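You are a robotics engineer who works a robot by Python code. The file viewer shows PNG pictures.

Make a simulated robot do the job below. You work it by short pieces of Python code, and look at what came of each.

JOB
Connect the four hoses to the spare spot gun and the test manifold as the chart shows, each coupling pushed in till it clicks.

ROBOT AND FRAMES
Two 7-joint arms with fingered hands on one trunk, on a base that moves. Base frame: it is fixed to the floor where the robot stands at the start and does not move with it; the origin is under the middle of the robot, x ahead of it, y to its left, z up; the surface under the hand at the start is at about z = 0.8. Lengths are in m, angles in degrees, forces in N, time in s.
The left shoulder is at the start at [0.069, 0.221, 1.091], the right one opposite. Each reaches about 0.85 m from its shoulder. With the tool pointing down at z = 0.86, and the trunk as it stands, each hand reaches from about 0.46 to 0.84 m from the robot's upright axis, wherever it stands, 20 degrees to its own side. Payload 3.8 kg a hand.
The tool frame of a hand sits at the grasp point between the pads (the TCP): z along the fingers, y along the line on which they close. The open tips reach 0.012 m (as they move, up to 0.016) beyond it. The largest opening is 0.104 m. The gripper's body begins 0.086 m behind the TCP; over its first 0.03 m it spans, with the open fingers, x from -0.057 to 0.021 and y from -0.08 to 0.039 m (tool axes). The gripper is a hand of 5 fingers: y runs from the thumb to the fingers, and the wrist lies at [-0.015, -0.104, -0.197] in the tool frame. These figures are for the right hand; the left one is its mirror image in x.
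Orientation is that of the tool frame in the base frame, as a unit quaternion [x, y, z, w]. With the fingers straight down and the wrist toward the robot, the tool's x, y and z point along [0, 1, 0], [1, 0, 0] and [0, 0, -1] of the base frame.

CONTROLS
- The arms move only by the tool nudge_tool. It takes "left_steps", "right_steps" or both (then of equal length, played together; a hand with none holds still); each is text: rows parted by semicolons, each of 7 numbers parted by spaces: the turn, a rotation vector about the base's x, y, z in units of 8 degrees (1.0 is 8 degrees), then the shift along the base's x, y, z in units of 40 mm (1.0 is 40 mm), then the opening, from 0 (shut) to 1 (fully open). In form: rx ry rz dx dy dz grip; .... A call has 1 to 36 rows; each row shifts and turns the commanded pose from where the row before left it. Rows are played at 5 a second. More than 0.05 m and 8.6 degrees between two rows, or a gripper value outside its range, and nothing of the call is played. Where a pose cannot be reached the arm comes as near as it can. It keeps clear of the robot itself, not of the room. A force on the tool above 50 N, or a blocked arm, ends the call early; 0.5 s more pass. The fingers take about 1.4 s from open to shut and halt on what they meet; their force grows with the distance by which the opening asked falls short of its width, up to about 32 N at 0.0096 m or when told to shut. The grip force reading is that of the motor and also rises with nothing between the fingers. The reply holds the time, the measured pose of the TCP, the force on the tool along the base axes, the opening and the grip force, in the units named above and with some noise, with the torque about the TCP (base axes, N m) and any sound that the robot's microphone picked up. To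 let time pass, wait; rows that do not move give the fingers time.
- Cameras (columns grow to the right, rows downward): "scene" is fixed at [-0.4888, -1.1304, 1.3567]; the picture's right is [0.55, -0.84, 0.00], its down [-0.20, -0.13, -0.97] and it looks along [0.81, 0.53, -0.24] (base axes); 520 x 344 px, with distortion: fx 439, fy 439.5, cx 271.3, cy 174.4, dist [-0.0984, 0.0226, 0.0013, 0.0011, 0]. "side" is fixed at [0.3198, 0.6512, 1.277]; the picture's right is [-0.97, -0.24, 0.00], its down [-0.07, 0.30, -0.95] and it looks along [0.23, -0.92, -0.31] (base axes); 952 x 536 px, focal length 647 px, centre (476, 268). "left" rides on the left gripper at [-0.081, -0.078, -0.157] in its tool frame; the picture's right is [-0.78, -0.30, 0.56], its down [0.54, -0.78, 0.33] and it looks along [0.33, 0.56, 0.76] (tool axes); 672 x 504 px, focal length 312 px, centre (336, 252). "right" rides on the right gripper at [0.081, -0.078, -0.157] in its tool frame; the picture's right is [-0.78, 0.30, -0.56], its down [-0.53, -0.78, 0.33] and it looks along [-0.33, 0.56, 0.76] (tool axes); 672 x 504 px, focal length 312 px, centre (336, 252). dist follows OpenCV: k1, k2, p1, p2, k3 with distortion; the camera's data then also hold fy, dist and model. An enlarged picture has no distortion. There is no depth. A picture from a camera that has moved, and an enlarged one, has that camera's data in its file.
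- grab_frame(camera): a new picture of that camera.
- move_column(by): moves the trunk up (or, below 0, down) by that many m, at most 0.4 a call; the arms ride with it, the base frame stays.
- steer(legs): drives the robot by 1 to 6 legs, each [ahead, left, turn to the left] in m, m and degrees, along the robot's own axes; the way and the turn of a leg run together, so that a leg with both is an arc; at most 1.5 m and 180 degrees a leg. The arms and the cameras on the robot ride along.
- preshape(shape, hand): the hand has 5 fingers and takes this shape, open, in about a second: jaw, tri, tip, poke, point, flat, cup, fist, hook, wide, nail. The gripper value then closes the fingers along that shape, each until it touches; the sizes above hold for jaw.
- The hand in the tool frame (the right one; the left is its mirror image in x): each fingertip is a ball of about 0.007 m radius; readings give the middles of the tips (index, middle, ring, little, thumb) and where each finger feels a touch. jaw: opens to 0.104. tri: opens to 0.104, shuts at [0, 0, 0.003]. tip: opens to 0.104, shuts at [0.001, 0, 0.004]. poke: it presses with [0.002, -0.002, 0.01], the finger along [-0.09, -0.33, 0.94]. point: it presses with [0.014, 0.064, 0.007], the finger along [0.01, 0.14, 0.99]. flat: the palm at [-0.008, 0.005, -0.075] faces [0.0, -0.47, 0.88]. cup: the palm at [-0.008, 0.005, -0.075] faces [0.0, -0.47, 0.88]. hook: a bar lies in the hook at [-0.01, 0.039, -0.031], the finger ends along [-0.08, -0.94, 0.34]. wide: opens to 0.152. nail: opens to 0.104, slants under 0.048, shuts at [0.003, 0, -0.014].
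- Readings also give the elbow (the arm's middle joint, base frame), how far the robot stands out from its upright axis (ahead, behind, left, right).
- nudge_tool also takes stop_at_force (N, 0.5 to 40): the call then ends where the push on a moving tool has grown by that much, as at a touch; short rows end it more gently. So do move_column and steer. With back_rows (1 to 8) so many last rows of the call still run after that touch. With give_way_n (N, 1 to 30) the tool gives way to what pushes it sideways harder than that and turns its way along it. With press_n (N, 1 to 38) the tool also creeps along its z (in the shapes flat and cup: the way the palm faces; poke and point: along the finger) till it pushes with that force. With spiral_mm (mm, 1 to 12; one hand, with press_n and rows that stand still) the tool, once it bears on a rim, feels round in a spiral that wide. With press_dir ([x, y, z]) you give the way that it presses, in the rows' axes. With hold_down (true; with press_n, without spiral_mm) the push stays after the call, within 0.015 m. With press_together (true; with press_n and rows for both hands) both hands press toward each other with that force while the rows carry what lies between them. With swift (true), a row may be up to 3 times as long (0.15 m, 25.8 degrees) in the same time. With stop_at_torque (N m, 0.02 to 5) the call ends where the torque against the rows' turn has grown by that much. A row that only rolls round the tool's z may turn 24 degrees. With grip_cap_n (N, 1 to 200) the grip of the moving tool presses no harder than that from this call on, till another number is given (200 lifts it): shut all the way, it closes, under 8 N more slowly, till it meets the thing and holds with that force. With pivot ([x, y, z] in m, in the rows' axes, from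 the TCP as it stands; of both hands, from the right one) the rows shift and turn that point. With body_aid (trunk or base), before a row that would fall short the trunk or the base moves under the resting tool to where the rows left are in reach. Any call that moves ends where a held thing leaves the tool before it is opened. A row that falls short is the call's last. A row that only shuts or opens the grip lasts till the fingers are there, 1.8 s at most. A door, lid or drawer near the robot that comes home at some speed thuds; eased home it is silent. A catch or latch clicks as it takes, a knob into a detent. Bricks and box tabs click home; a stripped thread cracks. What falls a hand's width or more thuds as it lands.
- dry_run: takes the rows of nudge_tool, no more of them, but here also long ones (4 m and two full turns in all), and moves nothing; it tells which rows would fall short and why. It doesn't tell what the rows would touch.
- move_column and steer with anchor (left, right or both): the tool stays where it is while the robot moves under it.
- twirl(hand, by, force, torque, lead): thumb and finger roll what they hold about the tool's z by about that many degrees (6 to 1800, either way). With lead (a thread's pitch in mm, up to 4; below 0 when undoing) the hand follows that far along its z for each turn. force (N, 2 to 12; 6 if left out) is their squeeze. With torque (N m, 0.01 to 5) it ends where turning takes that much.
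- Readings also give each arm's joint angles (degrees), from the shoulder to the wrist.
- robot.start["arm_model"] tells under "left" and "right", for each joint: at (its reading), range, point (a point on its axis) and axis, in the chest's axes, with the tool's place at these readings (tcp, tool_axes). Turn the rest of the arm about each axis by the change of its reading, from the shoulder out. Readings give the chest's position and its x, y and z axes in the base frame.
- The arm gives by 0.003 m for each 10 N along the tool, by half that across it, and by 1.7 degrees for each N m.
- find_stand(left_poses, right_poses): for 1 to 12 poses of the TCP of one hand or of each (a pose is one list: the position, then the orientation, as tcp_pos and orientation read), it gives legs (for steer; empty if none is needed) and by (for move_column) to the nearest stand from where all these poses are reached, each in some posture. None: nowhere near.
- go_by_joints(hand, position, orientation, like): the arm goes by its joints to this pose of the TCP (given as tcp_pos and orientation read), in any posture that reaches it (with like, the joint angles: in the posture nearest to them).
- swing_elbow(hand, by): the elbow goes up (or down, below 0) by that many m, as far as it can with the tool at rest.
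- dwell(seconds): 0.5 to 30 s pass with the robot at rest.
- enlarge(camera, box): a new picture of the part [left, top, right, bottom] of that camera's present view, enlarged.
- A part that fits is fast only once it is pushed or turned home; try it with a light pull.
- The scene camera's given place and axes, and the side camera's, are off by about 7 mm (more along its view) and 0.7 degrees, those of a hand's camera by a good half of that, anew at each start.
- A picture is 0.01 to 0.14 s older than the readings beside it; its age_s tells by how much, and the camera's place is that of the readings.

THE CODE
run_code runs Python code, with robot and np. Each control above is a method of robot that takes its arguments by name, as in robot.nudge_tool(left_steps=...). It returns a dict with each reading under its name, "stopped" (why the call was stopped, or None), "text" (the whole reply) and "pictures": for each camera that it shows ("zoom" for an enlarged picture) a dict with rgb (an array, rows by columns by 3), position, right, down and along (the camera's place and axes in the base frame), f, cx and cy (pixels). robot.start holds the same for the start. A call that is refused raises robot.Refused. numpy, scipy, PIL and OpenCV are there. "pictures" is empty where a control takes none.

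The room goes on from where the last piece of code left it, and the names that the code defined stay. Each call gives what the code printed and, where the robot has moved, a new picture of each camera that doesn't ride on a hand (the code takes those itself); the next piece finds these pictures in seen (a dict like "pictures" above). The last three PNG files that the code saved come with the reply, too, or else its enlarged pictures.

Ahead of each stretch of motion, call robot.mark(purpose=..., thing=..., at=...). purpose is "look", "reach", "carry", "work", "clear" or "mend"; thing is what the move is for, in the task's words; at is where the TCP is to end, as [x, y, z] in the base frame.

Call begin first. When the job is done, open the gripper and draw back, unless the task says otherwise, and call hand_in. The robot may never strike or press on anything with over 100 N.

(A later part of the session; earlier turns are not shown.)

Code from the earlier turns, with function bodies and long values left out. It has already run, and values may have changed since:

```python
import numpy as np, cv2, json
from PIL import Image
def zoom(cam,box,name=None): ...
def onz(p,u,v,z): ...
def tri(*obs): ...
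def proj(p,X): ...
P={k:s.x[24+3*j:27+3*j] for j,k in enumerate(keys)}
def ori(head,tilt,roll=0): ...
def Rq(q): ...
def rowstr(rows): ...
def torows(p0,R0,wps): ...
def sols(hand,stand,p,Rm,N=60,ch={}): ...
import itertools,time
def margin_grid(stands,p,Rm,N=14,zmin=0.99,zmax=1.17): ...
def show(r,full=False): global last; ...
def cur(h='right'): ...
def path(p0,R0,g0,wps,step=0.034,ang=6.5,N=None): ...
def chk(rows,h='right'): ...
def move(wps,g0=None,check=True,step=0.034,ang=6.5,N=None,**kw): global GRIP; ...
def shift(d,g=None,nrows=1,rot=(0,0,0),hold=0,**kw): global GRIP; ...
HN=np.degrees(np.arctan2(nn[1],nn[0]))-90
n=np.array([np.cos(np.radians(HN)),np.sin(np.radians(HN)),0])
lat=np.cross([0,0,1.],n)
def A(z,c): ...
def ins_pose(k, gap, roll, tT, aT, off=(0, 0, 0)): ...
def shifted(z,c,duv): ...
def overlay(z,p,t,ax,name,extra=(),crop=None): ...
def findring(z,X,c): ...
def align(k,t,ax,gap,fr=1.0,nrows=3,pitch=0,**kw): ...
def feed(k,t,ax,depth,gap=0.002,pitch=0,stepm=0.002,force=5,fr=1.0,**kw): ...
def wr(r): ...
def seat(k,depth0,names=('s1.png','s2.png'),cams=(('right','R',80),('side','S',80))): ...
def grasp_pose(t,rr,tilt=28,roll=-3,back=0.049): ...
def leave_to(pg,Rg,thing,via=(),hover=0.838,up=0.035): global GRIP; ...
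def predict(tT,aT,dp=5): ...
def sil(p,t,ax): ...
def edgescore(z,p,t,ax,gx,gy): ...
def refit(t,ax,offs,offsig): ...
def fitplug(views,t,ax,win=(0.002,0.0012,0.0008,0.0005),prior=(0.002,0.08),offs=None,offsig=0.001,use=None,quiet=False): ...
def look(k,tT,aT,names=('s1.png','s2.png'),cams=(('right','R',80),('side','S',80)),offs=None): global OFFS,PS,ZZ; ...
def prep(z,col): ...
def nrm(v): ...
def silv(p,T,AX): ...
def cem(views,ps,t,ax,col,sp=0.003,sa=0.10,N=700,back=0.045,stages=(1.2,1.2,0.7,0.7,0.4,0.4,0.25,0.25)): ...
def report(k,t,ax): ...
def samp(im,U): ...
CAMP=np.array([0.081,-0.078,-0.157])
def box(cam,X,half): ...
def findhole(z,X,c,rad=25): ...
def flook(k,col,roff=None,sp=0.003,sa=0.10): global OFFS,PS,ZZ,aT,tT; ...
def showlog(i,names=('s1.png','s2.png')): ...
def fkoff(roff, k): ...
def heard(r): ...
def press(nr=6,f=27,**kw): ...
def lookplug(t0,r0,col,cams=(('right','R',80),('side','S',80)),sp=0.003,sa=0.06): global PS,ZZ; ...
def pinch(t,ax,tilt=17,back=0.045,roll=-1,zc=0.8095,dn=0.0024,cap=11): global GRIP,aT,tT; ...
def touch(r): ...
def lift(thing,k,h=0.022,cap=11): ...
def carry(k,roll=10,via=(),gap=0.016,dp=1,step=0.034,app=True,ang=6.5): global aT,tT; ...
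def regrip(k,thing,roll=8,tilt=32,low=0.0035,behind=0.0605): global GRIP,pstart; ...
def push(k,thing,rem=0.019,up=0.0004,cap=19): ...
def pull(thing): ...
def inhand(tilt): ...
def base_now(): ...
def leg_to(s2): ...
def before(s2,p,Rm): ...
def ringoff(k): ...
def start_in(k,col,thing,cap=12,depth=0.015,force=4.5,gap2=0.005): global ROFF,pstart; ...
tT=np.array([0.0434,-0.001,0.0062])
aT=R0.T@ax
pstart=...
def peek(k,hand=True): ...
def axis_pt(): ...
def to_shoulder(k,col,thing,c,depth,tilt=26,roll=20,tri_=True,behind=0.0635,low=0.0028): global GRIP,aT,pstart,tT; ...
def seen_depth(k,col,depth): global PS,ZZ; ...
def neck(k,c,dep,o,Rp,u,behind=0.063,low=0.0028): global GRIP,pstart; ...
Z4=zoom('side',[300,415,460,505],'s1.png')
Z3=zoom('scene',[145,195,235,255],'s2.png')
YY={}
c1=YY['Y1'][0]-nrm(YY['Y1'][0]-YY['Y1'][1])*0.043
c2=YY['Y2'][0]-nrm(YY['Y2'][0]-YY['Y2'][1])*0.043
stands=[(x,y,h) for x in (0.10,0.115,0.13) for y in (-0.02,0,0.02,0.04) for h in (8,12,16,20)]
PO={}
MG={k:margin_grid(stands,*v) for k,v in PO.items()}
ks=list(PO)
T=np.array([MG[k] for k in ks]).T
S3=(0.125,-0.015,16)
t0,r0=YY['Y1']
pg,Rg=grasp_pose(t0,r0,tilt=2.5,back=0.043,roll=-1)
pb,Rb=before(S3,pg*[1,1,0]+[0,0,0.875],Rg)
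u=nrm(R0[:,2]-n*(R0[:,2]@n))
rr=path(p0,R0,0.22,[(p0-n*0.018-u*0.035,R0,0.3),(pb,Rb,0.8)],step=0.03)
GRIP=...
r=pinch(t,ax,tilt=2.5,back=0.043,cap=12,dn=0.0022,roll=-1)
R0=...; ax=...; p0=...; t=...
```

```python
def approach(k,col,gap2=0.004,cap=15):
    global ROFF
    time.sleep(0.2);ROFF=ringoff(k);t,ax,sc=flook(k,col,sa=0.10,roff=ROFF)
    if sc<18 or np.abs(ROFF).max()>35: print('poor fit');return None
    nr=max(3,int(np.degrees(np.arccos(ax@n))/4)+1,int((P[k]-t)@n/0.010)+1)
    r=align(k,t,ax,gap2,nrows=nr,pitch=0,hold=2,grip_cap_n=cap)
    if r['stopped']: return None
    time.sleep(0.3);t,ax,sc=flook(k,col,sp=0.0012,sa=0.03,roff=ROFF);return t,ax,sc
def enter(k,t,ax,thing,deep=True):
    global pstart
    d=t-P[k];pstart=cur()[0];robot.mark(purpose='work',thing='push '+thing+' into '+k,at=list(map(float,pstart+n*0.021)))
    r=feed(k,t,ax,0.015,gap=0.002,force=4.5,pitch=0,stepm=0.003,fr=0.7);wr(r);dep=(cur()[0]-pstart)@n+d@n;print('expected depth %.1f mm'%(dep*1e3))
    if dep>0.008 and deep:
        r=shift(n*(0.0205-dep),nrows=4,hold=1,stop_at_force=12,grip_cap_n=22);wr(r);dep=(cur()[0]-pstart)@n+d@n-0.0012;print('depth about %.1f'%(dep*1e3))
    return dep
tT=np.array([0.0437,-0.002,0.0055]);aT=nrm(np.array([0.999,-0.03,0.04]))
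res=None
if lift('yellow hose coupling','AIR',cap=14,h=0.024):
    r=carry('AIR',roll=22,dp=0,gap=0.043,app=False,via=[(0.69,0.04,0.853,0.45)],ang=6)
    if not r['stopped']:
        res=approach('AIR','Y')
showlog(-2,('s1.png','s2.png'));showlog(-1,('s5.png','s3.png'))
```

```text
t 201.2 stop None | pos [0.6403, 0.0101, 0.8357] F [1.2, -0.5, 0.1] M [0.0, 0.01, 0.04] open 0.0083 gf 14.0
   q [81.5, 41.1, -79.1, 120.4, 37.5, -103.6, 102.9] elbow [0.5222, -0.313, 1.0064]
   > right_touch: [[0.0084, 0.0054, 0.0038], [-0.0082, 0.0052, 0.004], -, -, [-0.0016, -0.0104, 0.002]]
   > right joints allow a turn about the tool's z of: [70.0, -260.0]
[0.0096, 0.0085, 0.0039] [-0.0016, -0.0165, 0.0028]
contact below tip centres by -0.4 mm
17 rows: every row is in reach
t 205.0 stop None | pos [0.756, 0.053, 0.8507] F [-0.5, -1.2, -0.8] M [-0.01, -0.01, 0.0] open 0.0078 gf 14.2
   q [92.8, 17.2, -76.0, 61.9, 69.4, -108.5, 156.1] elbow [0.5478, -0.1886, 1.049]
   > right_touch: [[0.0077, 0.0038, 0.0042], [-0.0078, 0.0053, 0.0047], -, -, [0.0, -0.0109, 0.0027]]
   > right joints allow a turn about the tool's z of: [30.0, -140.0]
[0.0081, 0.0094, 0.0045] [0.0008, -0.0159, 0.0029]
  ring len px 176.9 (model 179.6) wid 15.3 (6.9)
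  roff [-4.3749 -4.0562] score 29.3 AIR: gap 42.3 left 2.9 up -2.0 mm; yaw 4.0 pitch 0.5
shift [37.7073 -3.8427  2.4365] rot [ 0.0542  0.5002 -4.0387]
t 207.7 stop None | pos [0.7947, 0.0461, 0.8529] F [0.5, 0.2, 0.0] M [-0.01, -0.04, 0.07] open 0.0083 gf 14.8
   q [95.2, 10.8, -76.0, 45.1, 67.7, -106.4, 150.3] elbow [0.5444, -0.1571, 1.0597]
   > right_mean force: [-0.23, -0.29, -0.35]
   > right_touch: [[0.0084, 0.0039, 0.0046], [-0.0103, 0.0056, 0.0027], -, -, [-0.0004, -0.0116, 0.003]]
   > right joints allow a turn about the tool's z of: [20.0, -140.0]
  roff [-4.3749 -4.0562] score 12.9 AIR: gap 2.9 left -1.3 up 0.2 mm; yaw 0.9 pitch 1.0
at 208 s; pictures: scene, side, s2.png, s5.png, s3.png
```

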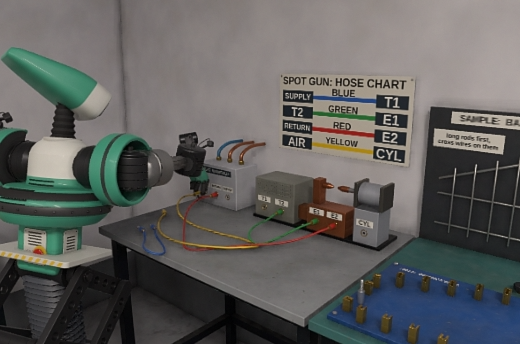

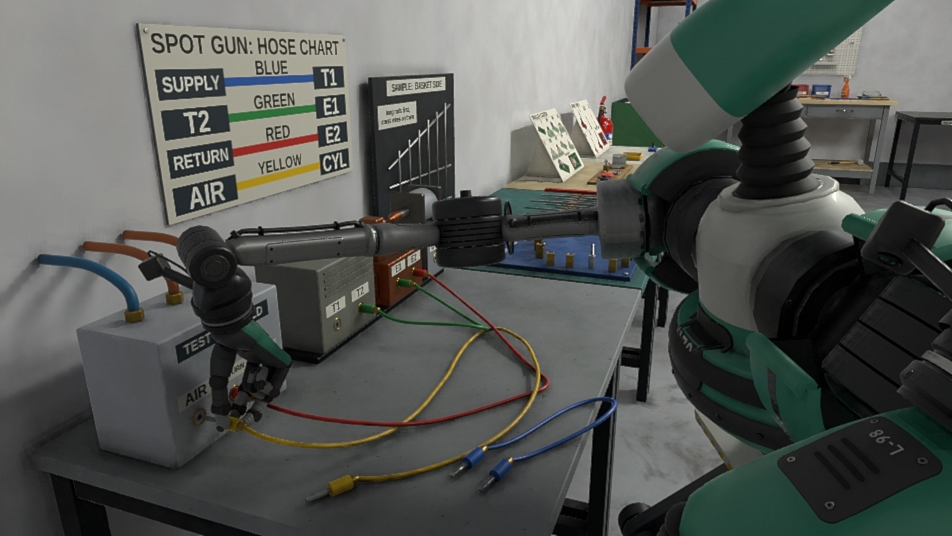

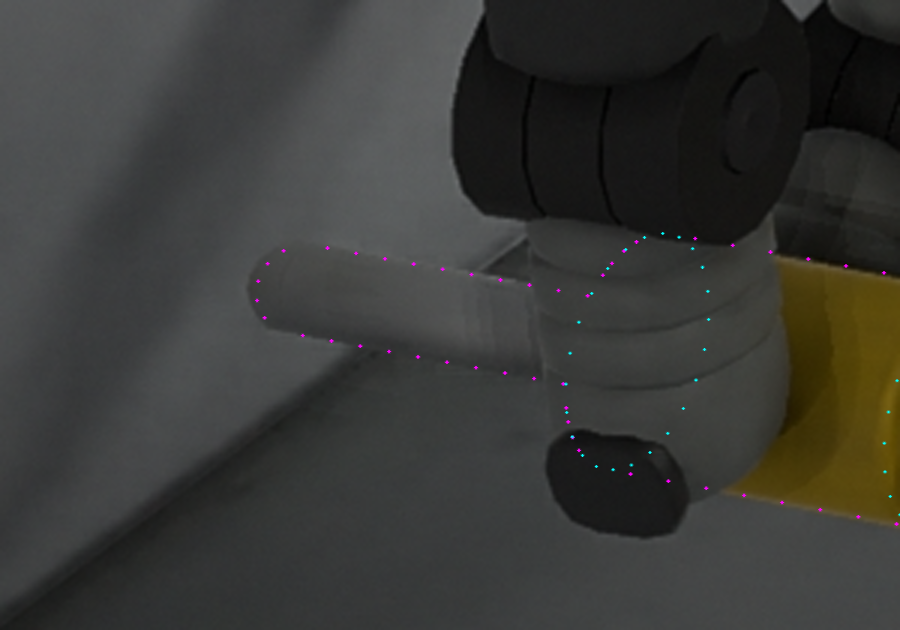

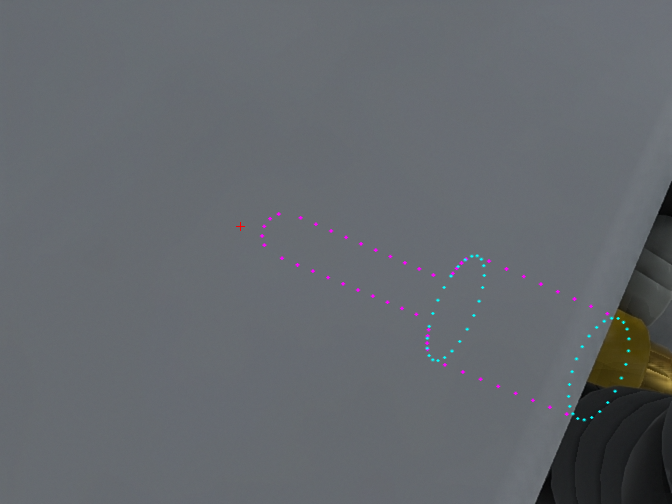

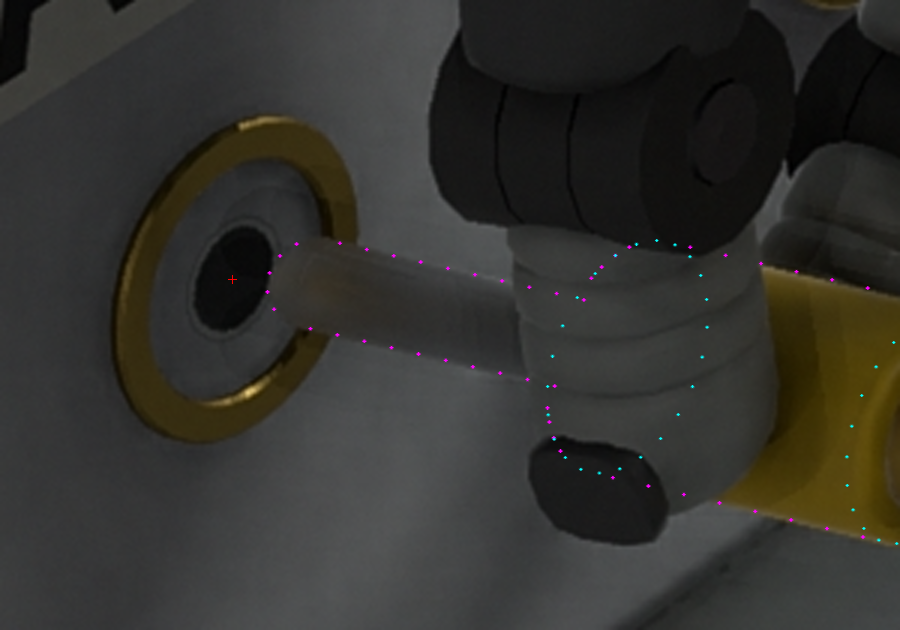

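```python
t,ax,sc=res;t=t+lat*0.0004+[0,0,0.0002]
dep=enter('AIR',t,ax,'yellow hose coupling')
c=axis_pt();dd=c-P['AIR'];print('axis n/lat/z',dd@n,dd@lat,c[2]);print('ring says',fkoff(ROFF,'AIR'))
a,b=peek('AIR',False)
```

```text
shift [1.0557 1.3491 0.1463] rot [ 0.0766  0.707  -0.6608]
t 211.1 stop stopped in row 10 (right hand): the force on the tool changed by as much as was asked; the commanded pose now lies on the row's line, as far along as the tool got | pos [0.8103, 0.0474, 0.8531] F [-2.4, -1.3, -0.7] M [-0.04, 0.02, 0.04] open 0.0084 gf 15.2
   q [97.1, 4.6, -76.1, 31.4, 66.9, -104.4, 144.0] elbow [0.5361, -0.1281, 1.068]
   > right_mean force: [-3.89, -1.84, -1.52]
   > right_touch: [[0.0082, 0.0053, 0.0037], [-0.01, 0.0065, 0.0039], -, -, [-0.0013, -0.0098, 0.0039]]
   > right joints allow a turn about the tool's z of: [0.0, -140.0]
   > stopped in row 10 (right hand): the force on the tool changed by as much as was asked; the commanded pose now lies on the row's line, as far along as the tool got
   F n/lat/z [-3.7 -2.2 -1.5] M n/lat/z [-0.04  0.02  0.04] adv 0.0154 [0.0081, 0.0094, 0.0045] [-0.0012, -0.0149, 0.0036]
expected depth 12.4 mm
t 212.2 stop None | pos [0.8162, 0.0479, 0.8539] F [-4.9, -1.0, -1.8] M [-0.01, 0.05, 0.03] open 0.0071 gf 22.2
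   q [98.1, 1.1, -76.3, 23.8, 66.4, -103.1, 140.2] elbow [0.5282, -0.1074, 1.0745]
   > right_touch: [[0.0114, 0.0045, 0.0036], [-0.0112, 0.0071, 0.0043], -, -, [-0.0001, -0.01, 0.0039]]
   > right joints allow a turn about the tool's z of: [0.0, -140.0]
   F n/lat/z [-4.8 -1.5 -1.8] M n/lat/z [-0.02  0.05  0.03] adv 0.0212 [0.0108, 0.0091, 0.0048] [-0.0012, -0.0149, 0.0036]
depth about 17.1
axis n/lat/z -0.025942034774018293 0.0004946730543125222 0.8510587988343903
ring says [ 0.0008 -0.0003]
at 212 s; pictures: scene, side, s2.png
```

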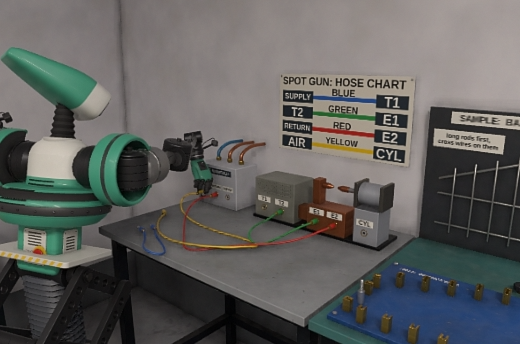

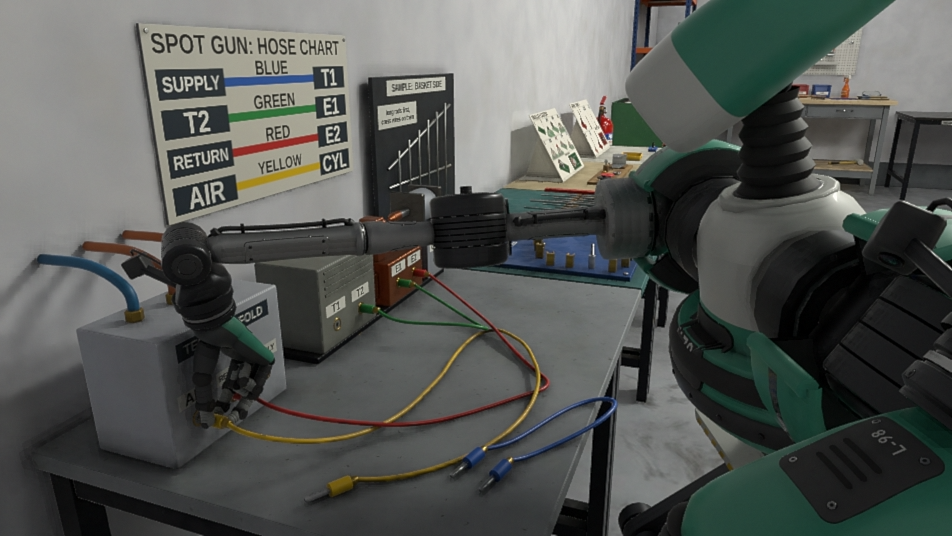

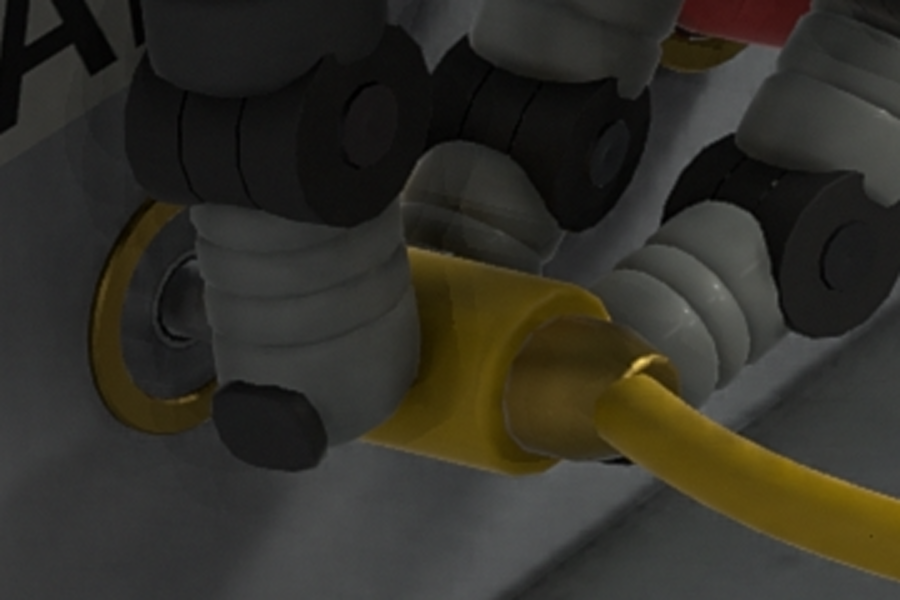

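```python
def to_shoulder(k,thing,c,depth,tilt=26,roll=20,h=0.028,behind=0.0635,low=0.0028):
    global GRIP
    Rp=ori(HN,tilt,roll);u=nrm(Rp[:,2]-n*(Rp[:,2]@n));PCl=np.array([0.0004,-0.0022,0.0035])
    ax0=c-n*((c-P[k])@n);pp=ax0+n*(depth-behind)+u*low-Rp@PCl
    top=pp-u*0.028+[0,0,h-0.028]
    p0,R0=cur();rows=path(p0,R0,0.2,[(p0-n*0.010-u*0.016,R0,0.22),(top,Rp,0.22)],step=0.016)
    if not chk(rows+path(top,Rp,.2,[(pp,Rp,.2),(pp+n*0.025,Rp,.2)])): raise RuntimeError('reach')
    robot.mark(purpose='work',thing='push '+thing+' home in '+k,at=list(map(float,pp+n*(0.033-depth))))
    r=robot.nudge_tool(right_steps=rowstr([[0]*6+[0.2]]));show(r)
    r=robot.nudge_tool(right_steps=rowstr(rows));show(r)
    r=robot.preshape(shape='tip',hand='right');show(r)
    r=robot.nudge_tool(right_steps=rowstr([[0]*6+[0.19]]));GRIP=0.19;show(r)
    return pp,Rp,u
c=c+lat*-0.0008+[0,0,-0.0008]
pp,Rp,u=to_shoulder('AIR','yellow hose coupling',c,dep,tilt=24,roll=18,h=0.05)
dep,o=seen_depth('AIR','Y',dep);showlog(-1)
```

```text
10 rows: every row is in reach
t 214.2 stop None | pos [0.8166, 0.048, 0.8535] F [0.4, 0.5, 0.0] M [-0.02, -0.01, 0.02] open 0.022 gf 0.0
   q [97.9, 1.7, -76.3, 25.1, 66.3, -103.1, 140.9] elbow [0.5313, -0.1107, 1.0744]
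   > right_mean force: [-0.49, -0.46, -0.23]
   > right joints allow a turn about the tool's z of: [0.0, -140.0]
t 215.9 stop None | pos [0.7964, 0.0418, 0.8992] F [0.4, 0.5, -0.7] M [-0.02, 0.02, -0.01] open 0.0233 gf 0.1
   q [96.7, 17.7, -79.5, 68.7, 55.8, -108.9, 167.9] elbow [0.5473, -0.1878, 1.0647]
   > right joints allow a turn about the tool's z of: [10.0, -360.0]
t 216.8 stop None | pos [0.7962, 0.0419, 0.899] F [-0.6, 0.2, 0.2] M [-0.01, 0.01, -0.02] open 0.0932 gf 0.1
   q [96.7, 17.7, -79.5, 68.6, 55.8, -108.9, 167.8] elbow [0.5473, -0.1878, 1.0647]
t 219.0 stop None | pos [0.7962, 0.0419, 0.899] F [0.2, 1.0, -0.3] M [0.02, 0.01, -0.03] open 0.0195 gf 0.0
   q [96.7, 17.7, -79.5, 68.6, 55.8, -108.9, 167.8] elbow [0.5473, -0.1878, 1.0647]
   > right_mean force: [0.09, -0.02, -0.12]
   > right joints allow a turn about the tool's z of: [10.0, -360.0]
  ring len px 123.3 (model 126.1) wid 20.0 (17.0)
AIR: gap -17.0 left 0.1 up 0.2 mm; yaw 1.2 pitch 1.3
  score 37.5 fk offset [ 0.7211 -1.1783]
at 219 s; pictures: scene, side, s1.png, s2.png
```

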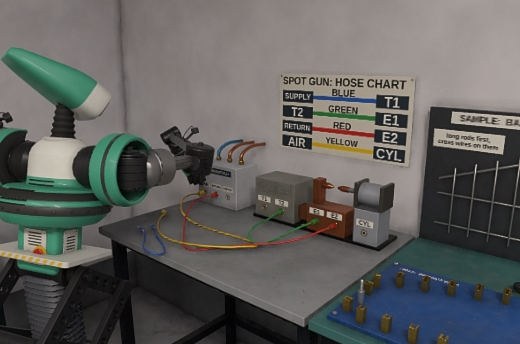

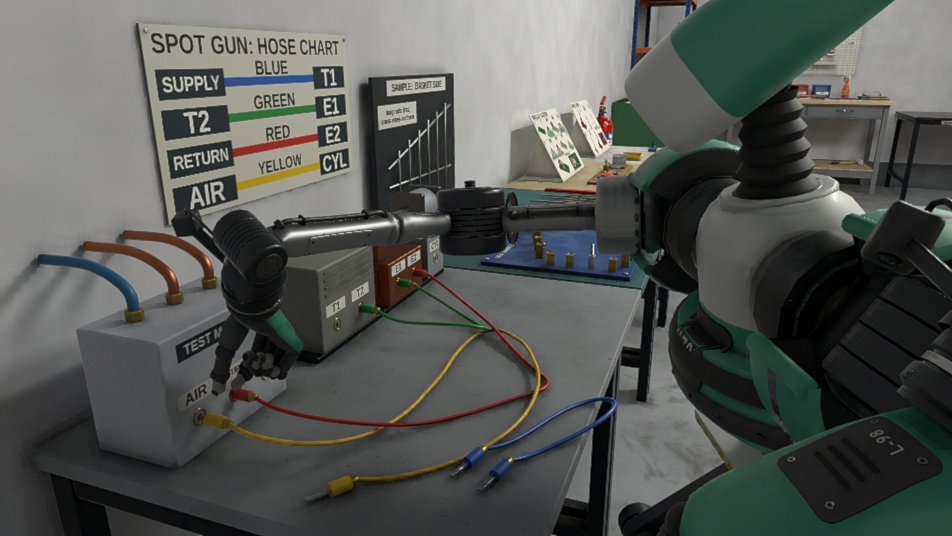

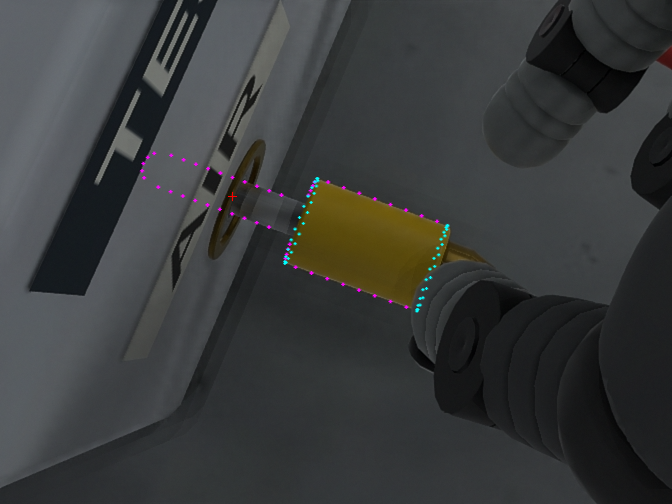

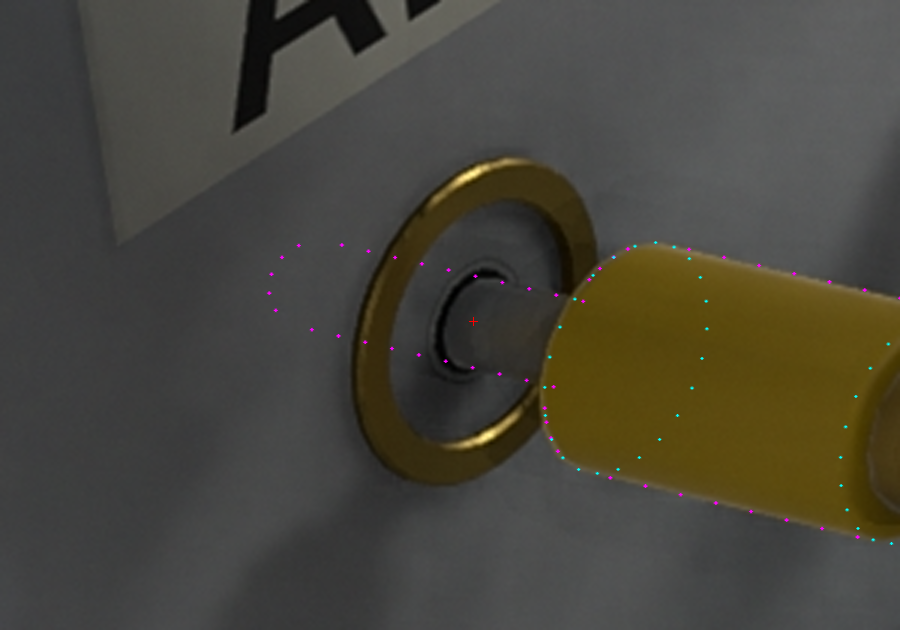

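```python
import inspect
if neck('AIR',c,dep,o,Rp,u): ok=push('AIR','yellow hose coupling',rem=0.03-dep);print(ok)
a,b=peek('AIR')
```

```text
t 221.9 stop None | pos [0.7949, 0.05, 0.8489] F [-1.6, 0.3, 0.7] M [-0.01, 0.01, -0.01] open 0.0 gf 5.5
   q [92.8, 16.0, -82.1, 66.3, 54.2, -104.2, 169.8] elbow [0.5454, -0.1811, 1.044]
   > right_mean force: [-0.59, 0.39, 0.11]
   > right_touch: [[0.0029, 0.0046, 0.0032], -, -, -, [0.0017, -0.0062, 0.0022]]
   > right joints allow a turn about the tool's z of: [20.0, -360.0]
   F n/lat/z [-0.6  0.3  0.1] M n/lat/z [-0.01  0.01 -0.01] adv 0.0000 [0.0006, 0.0076, 0.0047] [-0.0014, -0.0115, 0.004]
on the neck: True
t 224.1 stop None | pos [0.8125, 0.0501, 0.8475] F [-19.3, -0.1, 0.6] M [0.02, 0.12, -0.17] open 0.0 gf 18.3
   q [93.4, 13.1, -82.0, 58.7, 53.7, -102.1, 165.4] elbow [0.5443, -0.168, 1.0474]
   > right_mean force: [-16.8, 1.79, -0.06]
   > right_still pressing with: 27
   > right_touch: [[0.0017, 0.0059, 0.002], -, -, -, [-0.0022, -0.0051, 0.0006]]
   > right joints allow a turn about the tool's z of: [20.0, -360.0]
   > heard: snap
   F n/lat/z [-16.9  -0.   -0.1] M n/lat/z [ 0.01  0.12 -0.17] adv 0.0175 [0.0015, 0.0068, 0.0048] [-0.0049, -0.0083, 0.0032]
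t 225.6 stop None | pos [0.8112, 0.0487, 0.8465] F [5.4, 1.2, -0.1] M [0.0, 0.06, -0.07] open 0.0 gf 19.2
   q [92.9, 14.3, -81.6, 61.6, 53.1, -102.9, 167.1] elbow [0.5419, -0.173, 1.0449]
   > right_mean force: [1.37, 2.58, 0.0]
   > right_touch: [[0.0025, 0.0038, 0.0009], -, -, -, [-0.0004, -0.0049, -0.0008]]
   > right joints allow a turn about the tool's z of: [40.0, -360.0]
   F n/lat/z [1.1 2.7 0. ] M n/lat/z [-0.01  0.06 -0.07] adv 0.0163 [0.002, 0.0051, 0.0046] [-0.0032, -0.0084, 0.0032]
True
at 226 s; pictures: scene, side, s1.png, s2.png
```

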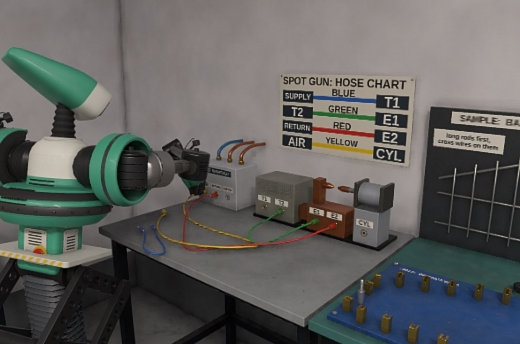

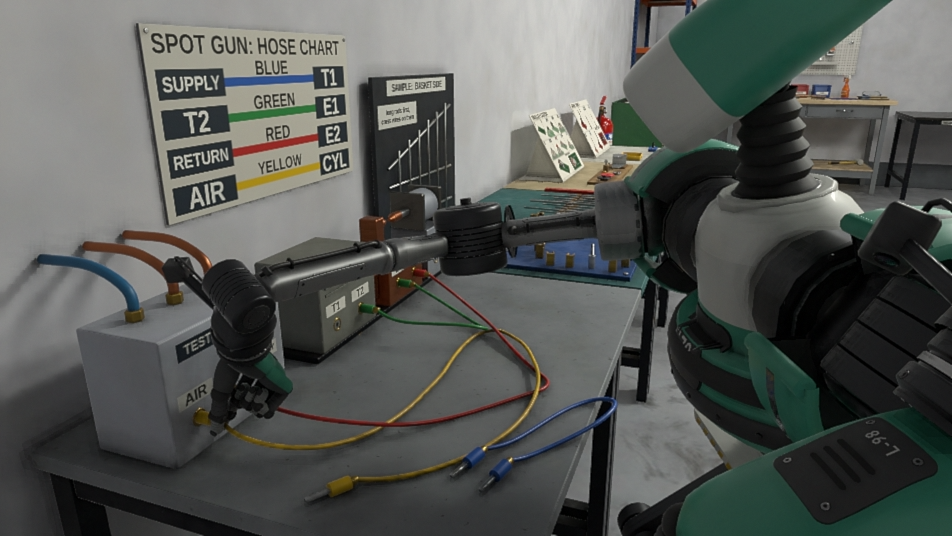

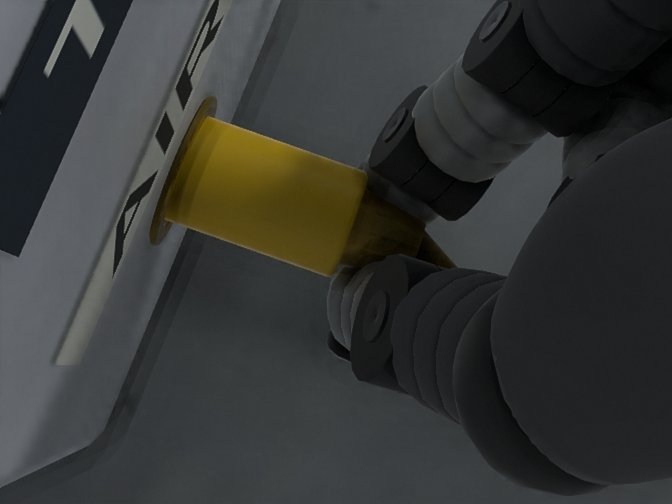

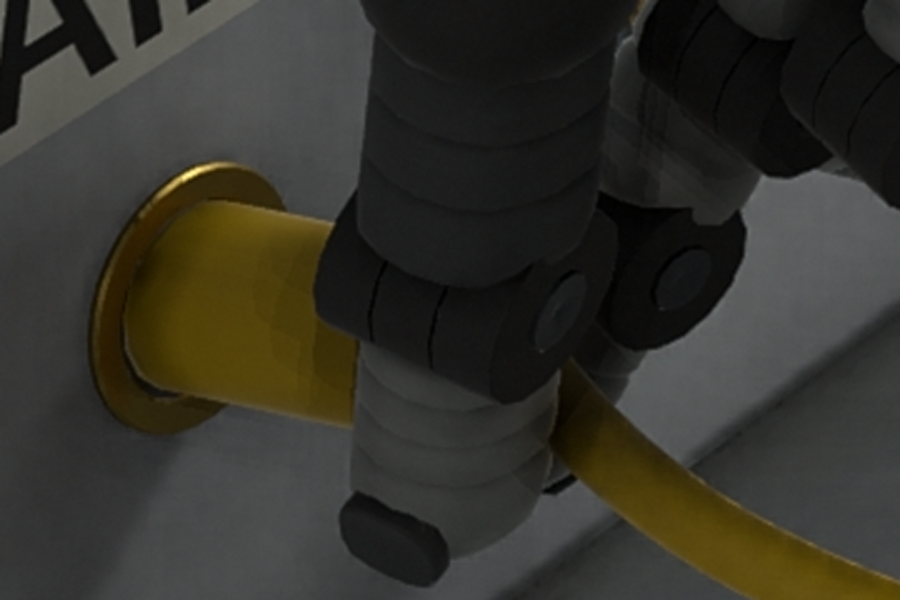

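```python
Zs=zoom('side',[280,440,400,520],'s1.png')
Zc=zoom('scene',[120,180,240,270],'s2.png')
```

```text
at 226 s; pictures: s1.png, s2.png
```

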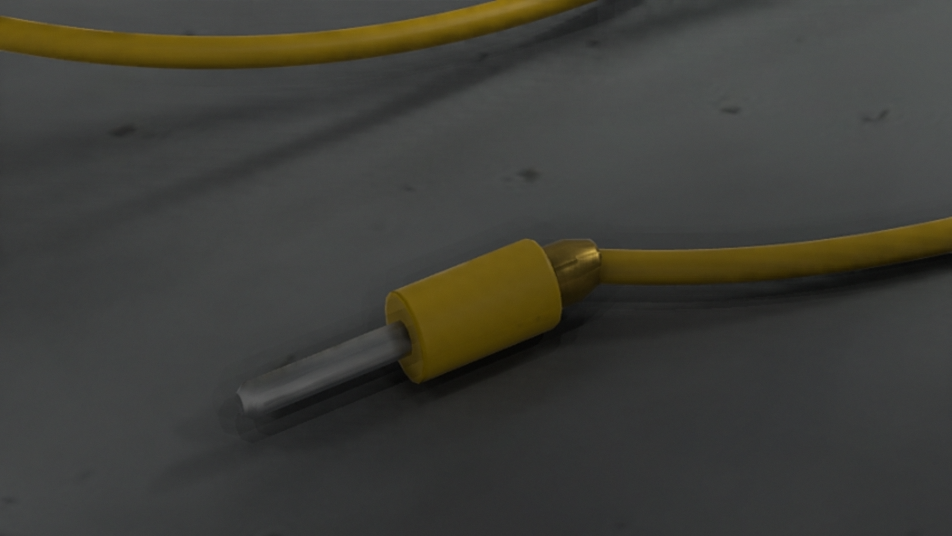

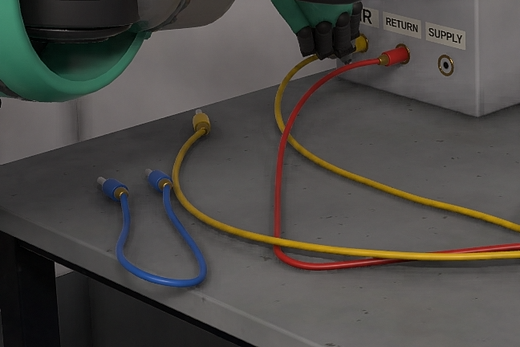

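```python
t0,e1=tri((A(Zs,'S'),243,404),(A(Zc,'C'),197,109));r0,e2=tri((A(Zs,'S'),600,266),(A(Zc,'C'),203,132))
print(t0,e1,r0,e2,np.linalg.norm(t0-r0),np.degrees(np.arctan2(*(t0-r0)[1::-1])))
print(onz(A(Zs,'S'),243,404,0.807),onz(A(Zs,'S'),600,266,0.81))
Zs2=zoom('side',[200,270,640,518],'s1.png')
Zc2=zoom('scene',[130,150,400,290],'s2.png')
print(base_now(),cur())
```

```text
[0.6633 0.1157 0.8094] [0.0002, 0.0002] [0.6224 0.064  0.8067] [0.0004, 0.0004] 0.06595160497824748 51.61406139604999
[0.6649 0.113  0.807 ] [0.6207 0.0678 0.81  ]
[ 0.1251 -0.0145 15.9   ] (array([0.8112, 0.0487, 0.8465]), array([[ 0.8937, -0.1052,  0.4362],
       [-0.2259, -0.9455,  0.2347],
       [ 0.3877, -0.3082, -0.8687]]))
at 226 s; pictures: s1.png, s2.png
```

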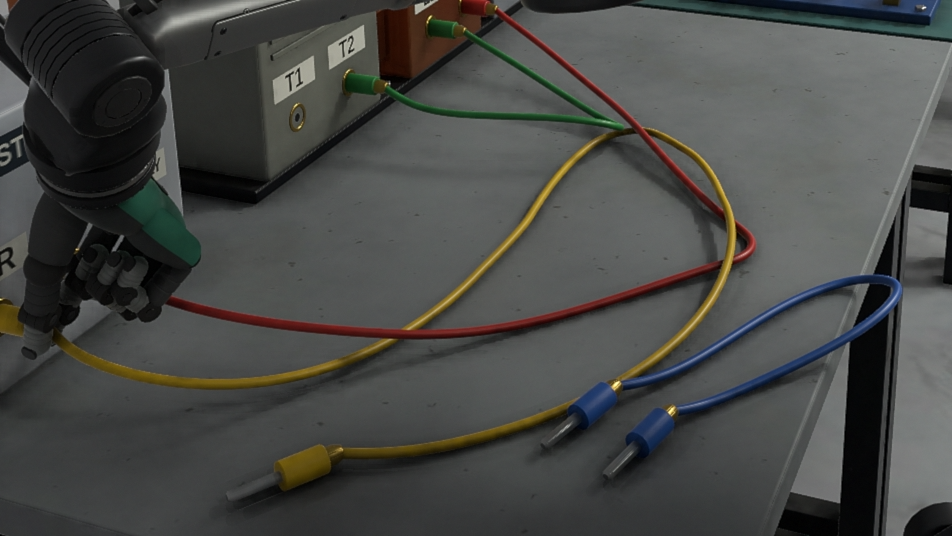

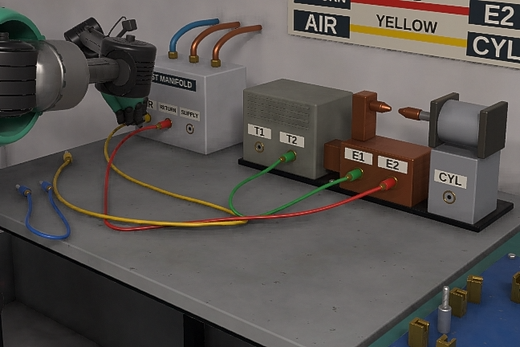

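```python
pts=[(55,340,.848),(100,366,.838),(160,381,.826),(230,384,.815),(310,372,.807),(380,347,.804),(440,307,.804),(500,250,.804),(535,205,.804),(570,162,.804),(610,135,.804),(650,130,.804),(690,150,.805),(720,195,.808),(732,240,.81),(718,290,.81),(680,338,.807),(620,380,.804),(540,418,.804),(450,445,.804),(390,453,.805),(342,453,.808)]
Q=np.array([onz(A(Zs2,'S'),*p) for p in pts]);print(np.round(Q,3));print('len',np.linalg.norm(np.diff(Q,axis=0),axis=1).sum())
pts=[(170,298,.845),(260,322,.83),(360,333,.815),(460,333,.808),(560,313,.804),(660,285,.804),(735,260,.804),(752,242,.804),(725,215,.804),(680,175,.806),(640,130,.81),(570,70,.83),(497,10,.848)]
Qr=np.array([onz(A(Zs2,'S'),*p) for p in pts]);print(np.round(Qr,3));print('len',np.linalg.norm(np.diff(Qr,axis=0),axis=1).sum())
pts=[(620,385,.808),(680,368,.804),(750,325,.804),(820,290,.804),(870,278,.804),(895,290,.804),(870,322,.804),(800,362,.804),(730,393,.804),(675,410,.808)]
Qb=np.array([onz(A(Zs2,'S'),*p) for p in pts]);print(np.round(Qb,3));print('len',np.linalg.norm(np.diff(Qb,axis=0),axis=1).sum())
im=np.full((900,1100,3),255,np.uint8)
f=lambda p:(int((0.25-p[1])*1000),int((1.0-p[0])*1000))
for Qq,cl in ((Q,(200,170,0)),(Qr,(220,0,0)),(Qb,(0,0,220))):
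    for a_,b_ in zip(Qq[:-1],Qq[1:]): cv2.line(im,f(a_),f(b_),cl,4)
for k in P: cv2.circle(im,f(P[k]),6,(0,0,0),2);cv2.putText(im,k,f(P[k]+[0.02,0.02,0]),0,0.5,(0,0,0))
cv2.line(im,f([0.387+0.124*0.108,0.124]),f([0.387-0.8*0.108,-0.8]),(0,0,0),1)
Image.fromarray(im).save('s1.png')
```

```text
[[ 0.798  0.059  0.848]
 [ 0.768  0.063  0.838]
 [ 0.739  0.052  0.826]
 [ 0.708  0.03   0.815]
 [ 0.674 -0.004  0.807]
 [ 0.647 -0.044  0.804]
 [ 0.627 -0.098  0.804]
 [ 0.614 -0.181  0.804]
 [ 0.61  -0.255  0.804]
 [ 0.605 -0.335  0.804]
 [ 0.587 -0.396  0.804]
 [ 0.557 -0.414  0.804]
 [ 0.516 -0.379  0.805]
 [ 0.477 -0.297  0.808]
 [ 0.456 -0.224  0.81 ]
 [ 0.454 -0.153  0.81 ]
 [ 0.468 -0.094  0.807]
 [ 0.494 -0.045  0.804]
 [ 0.529  0.003  0.804]
 [ 0.57   0.039  0.804]
 [ 0.599  0.055  0.805]
 [ 0.623  0.065  0.808]]
len 1.1771382221755853
[[ 0.763 -0.003  0.845]
 [ 0.71  -0.013  0.83 ]
 [ 0.657 -0.039  0.815]
 [ 0.602 -0.065  0.808]
 [ 0.55  -0.11   0.804]
 [ 0.494 -0.16   0.804]
 [ 0.451 -0.207  0.804]
 [ 0.444 -0.236  0.804]
 [ 0.469 -0.273  0.804]
 [ 0.514 -0.328  0.806]
 [ 0.562 -0.398  0.81 ]
 [ 0.642 -0.469  0.83 ]
 [ 0.741 -0.564  0.848]]
len 0.8634781847796339
[[ 0.492 -0.034  0.808]
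 [ 0.462 -0.066  0.804]
 [ 0.429 -0.125  0.804]
 [ 0.39  -0.18   0.804]
 [ 0.359 -0.204  0.804]
 [ 0.342 -0.192  0.804]
 [ 0.355 -0.147  0.804]
 [ 0.393 -0.09   0.804]
 [ 0.429 -0.047  0.804]
 [ 0.456 -0.017  0.808]]
len 0.44994577243274436
at 226 s; pictures: s1.png
```

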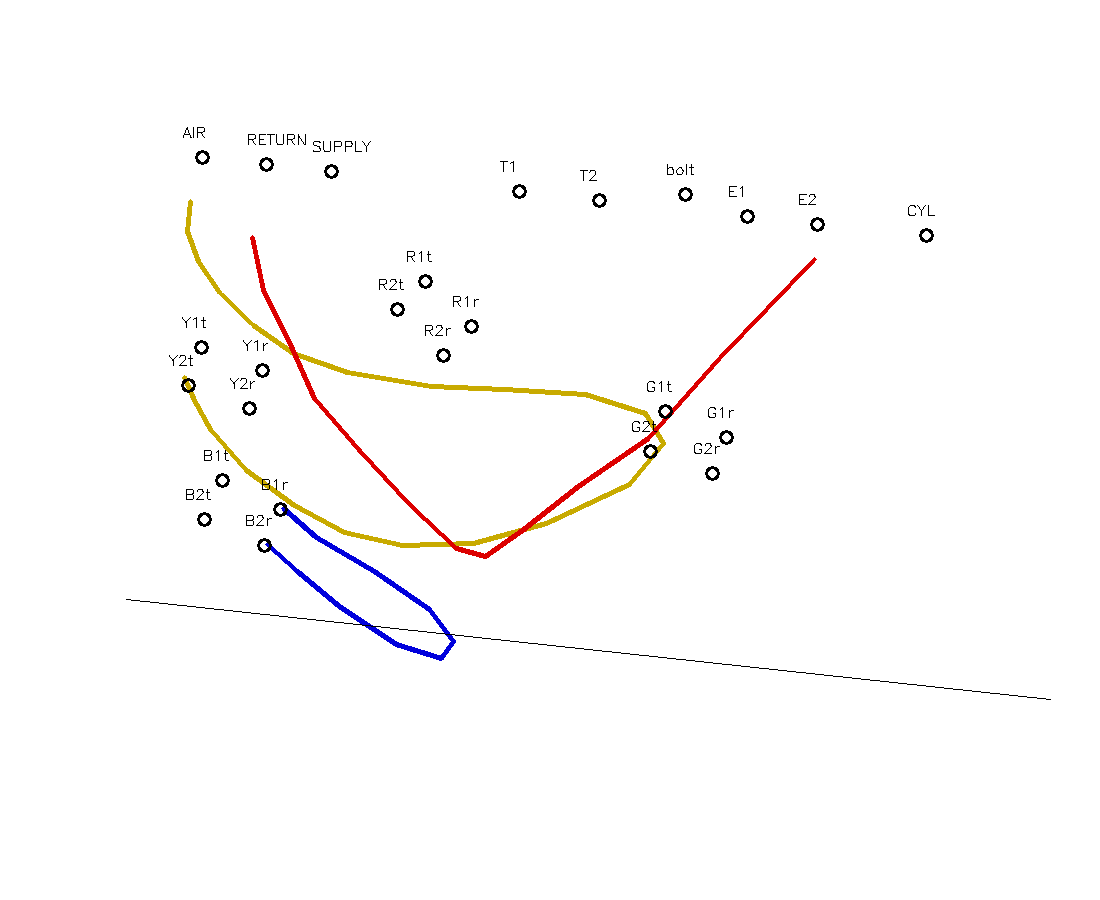

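```python
t0=np.array([0.6640,0.1145,0.8085]);r0=np.array([0.6220,0.0650,0.8095])
pg,Rg=grasp_pose(t0,r0,tilt=2.5,back=0.043,roll=-1);print(pg)
tT=np.array([0.0437,-0.002,0.0055]);aT=nrm(np.array([0.999,-0.03,0.04]))
s=[tuple(base_now())]
print('pick',margin_grid(s,pg,Rg,zmin=0.95,zmax=1.25))
for roll in (10,16,22,28):
    pi_,Ri=ins_pose('CYL',-0.02,roll,tT,aT);print(roll,pi_,margin_grid(s,pi_,Ri,zmin=0.95,zmax=1.25), 'cam',pi_+Ri@CAMP, ((pi_+Ri@CAMP)-P['CYL'])@n,((pi_+Ri@CAMP)-P['CYL'])@lat)
for tl,ro in ((24,10),(30,10),(30,18),(24,18)):
    Rp=ori(HN,tl,ro);pp=P['CYL']-n*0.03;print(tl,ro,margin_grid(s,pp,Rp,zmin=0.95,zmax=1.25))
for q,hd in (((0.68,-0.05,0.95),35),((0.67,-0.25,1.0),15),((0.66,-0.45,0.97),0),((0.66,-0.6,0.9),-6)):
    print(q,margin_grid(s,np.array(q),ori(hd,2.5,12),zmin=0.95,zmax=1.3))
```

```text
[0.6368 0.081  0.813 ]
pick [25.54]
10 [ 0.7403 -0.6754  0.8525] [20.1935] cam [ 0.8218 -0.6372  1.0233] 0.053034425912508565 0.0454485326523776
16 [ 0.7402 -0.6758  0.8523] [-1.] cam [ 0.8198 -0.6556  1.0271] 0.05303442591250861 0.026969395998087585
22 [ 0.7402 -0.6762  0.8521] [-1.] cam [ 0.8178 -0.6743  1.029 ] 0.05303442591250847 0.008194776997533633
28 [ 0.7401 -0.6765  0.8519] [-1.] cam [ 0.8158 -0.693   1.0288] 0.053034425912508676 -0.010669625694672703
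24 10 [52.8581]
30 10 [49.2515]
30 18 [50.2125]
24 18 [54.2926]
(0.68, -0.05, 0.95) [22.8278]
(0.67, -0.25, 1.0) [9.1338]
(0.66, -0.45, 0.97) [13.1841]
(0.66, -0.6, 0.9) [37.1192]
at 226 s; pictures: none, as the robot has not moved
```

```python
p0,R0=cur()
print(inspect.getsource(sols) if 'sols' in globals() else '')
for roll in (10,16,22):
    pi_,Ri=ins_pose('CYL',-0.02,roll,tT,aT)
    w=[(p0-n*0.02+[0,0,0.04],R0,0),(pg+[0,0,0.03],Rg,0),(pg,Rg,0),(np.array([0.67,-0.02,0.92]),ori(38,2.5,3),0),(np.array([0.67,-0.25,0.97]),ori(15,2.5,8),0),(np.array([0.66,-0.48,0.95]),ori(0,2.5,roll),0),(pi_-n*0.07,Ri,0),(pi_,Ri,0)]
    print(roll,robot.dry_run(right_steps=rowstr(torows(p0,R0,w)))['text'][:600])
    print(margin_grid(s,pi_,Ri,zmin=0.85,zmax=1.25),margin_grid(s,pi_,Ri,zmin=0.92,zmax=1.25))
```

```text
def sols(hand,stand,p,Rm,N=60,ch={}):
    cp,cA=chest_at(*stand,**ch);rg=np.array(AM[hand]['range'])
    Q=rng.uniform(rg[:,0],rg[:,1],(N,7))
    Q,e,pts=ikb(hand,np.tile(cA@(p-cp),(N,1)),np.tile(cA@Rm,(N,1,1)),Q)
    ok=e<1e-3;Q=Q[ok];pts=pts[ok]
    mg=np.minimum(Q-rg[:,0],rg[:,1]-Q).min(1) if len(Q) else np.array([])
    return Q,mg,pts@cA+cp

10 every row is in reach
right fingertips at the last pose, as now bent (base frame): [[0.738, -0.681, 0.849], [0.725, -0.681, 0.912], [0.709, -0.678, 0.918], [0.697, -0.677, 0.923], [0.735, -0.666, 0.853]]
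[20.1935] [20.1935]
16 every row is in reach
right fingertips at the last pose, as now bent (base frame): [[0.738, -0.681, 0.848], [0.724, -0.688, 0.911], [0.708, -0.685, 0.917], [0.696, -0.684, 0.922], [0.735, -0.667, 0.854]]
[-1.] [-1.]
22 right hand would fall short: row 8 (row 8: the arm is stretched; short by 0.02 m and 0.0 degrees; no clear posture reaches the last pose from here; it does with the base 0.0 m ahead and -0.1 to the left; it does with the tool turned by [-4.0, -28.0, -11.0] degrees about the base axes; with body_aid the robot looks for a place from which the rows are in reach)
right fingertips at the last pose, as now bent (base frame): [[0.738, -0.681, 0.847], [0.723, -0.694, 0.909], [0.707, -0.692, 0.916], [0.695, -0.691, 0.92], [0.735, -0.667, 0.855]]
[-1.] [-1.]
at 226 s; pictures: scene, side
```

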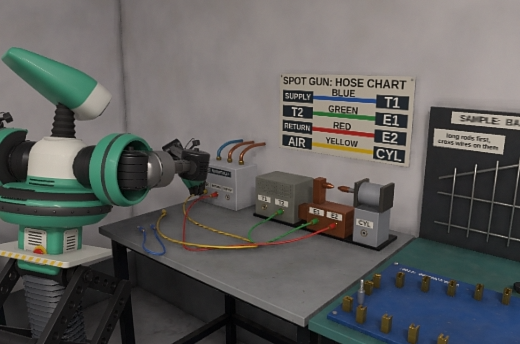

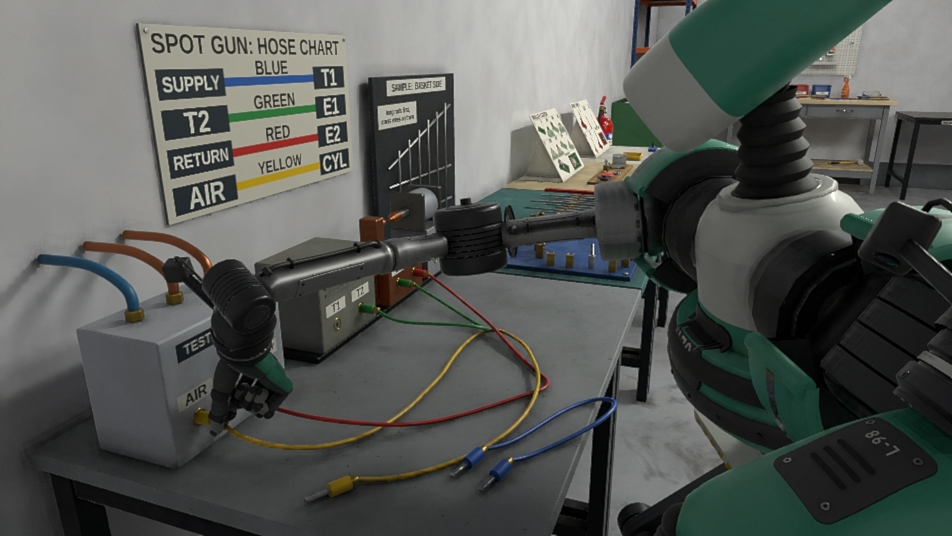

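```python
p0,R0=cur();cp=p0+R0@CAMP
Za=zoom('side',box('side',cp,60),'s1.png');print(proj(A(Za,'S'),cp),np.linalg.norm(cp-A(Za,'S')['position']),Za['f'])
Zb=zoom('scene',[335,170,425,260],'s2.png')
Zd=zoom('scene',box('scene',cp,40),'s3.png');print(proj(A(Zd,'C'),cp),np.linalg.norm(cp-A(Zd,'C')['position']),Zd['f'])
for l_ in (-0.05,0,0.05):
    print(l_,[proj(A(Zb,'C'),P['CYL']*[1,1,0]+lat*l_+[0,0,z]).round() for z in (0.849,1.007)])
```

```text
[475.0818 267.9169] 0.8040649422581148 5130.9
[264.4366 175.5041] 1.8016989774434589 2816.7
-0.05 [array([252., 256.]), array([265.,  67.])]
0 [array([196., 241.]), array([207.,  56.])]
0.05 [array([142., 227.]), array([152.,  46.])]
at 226 s; pictures: s1.png, s2.png, s3.png
```

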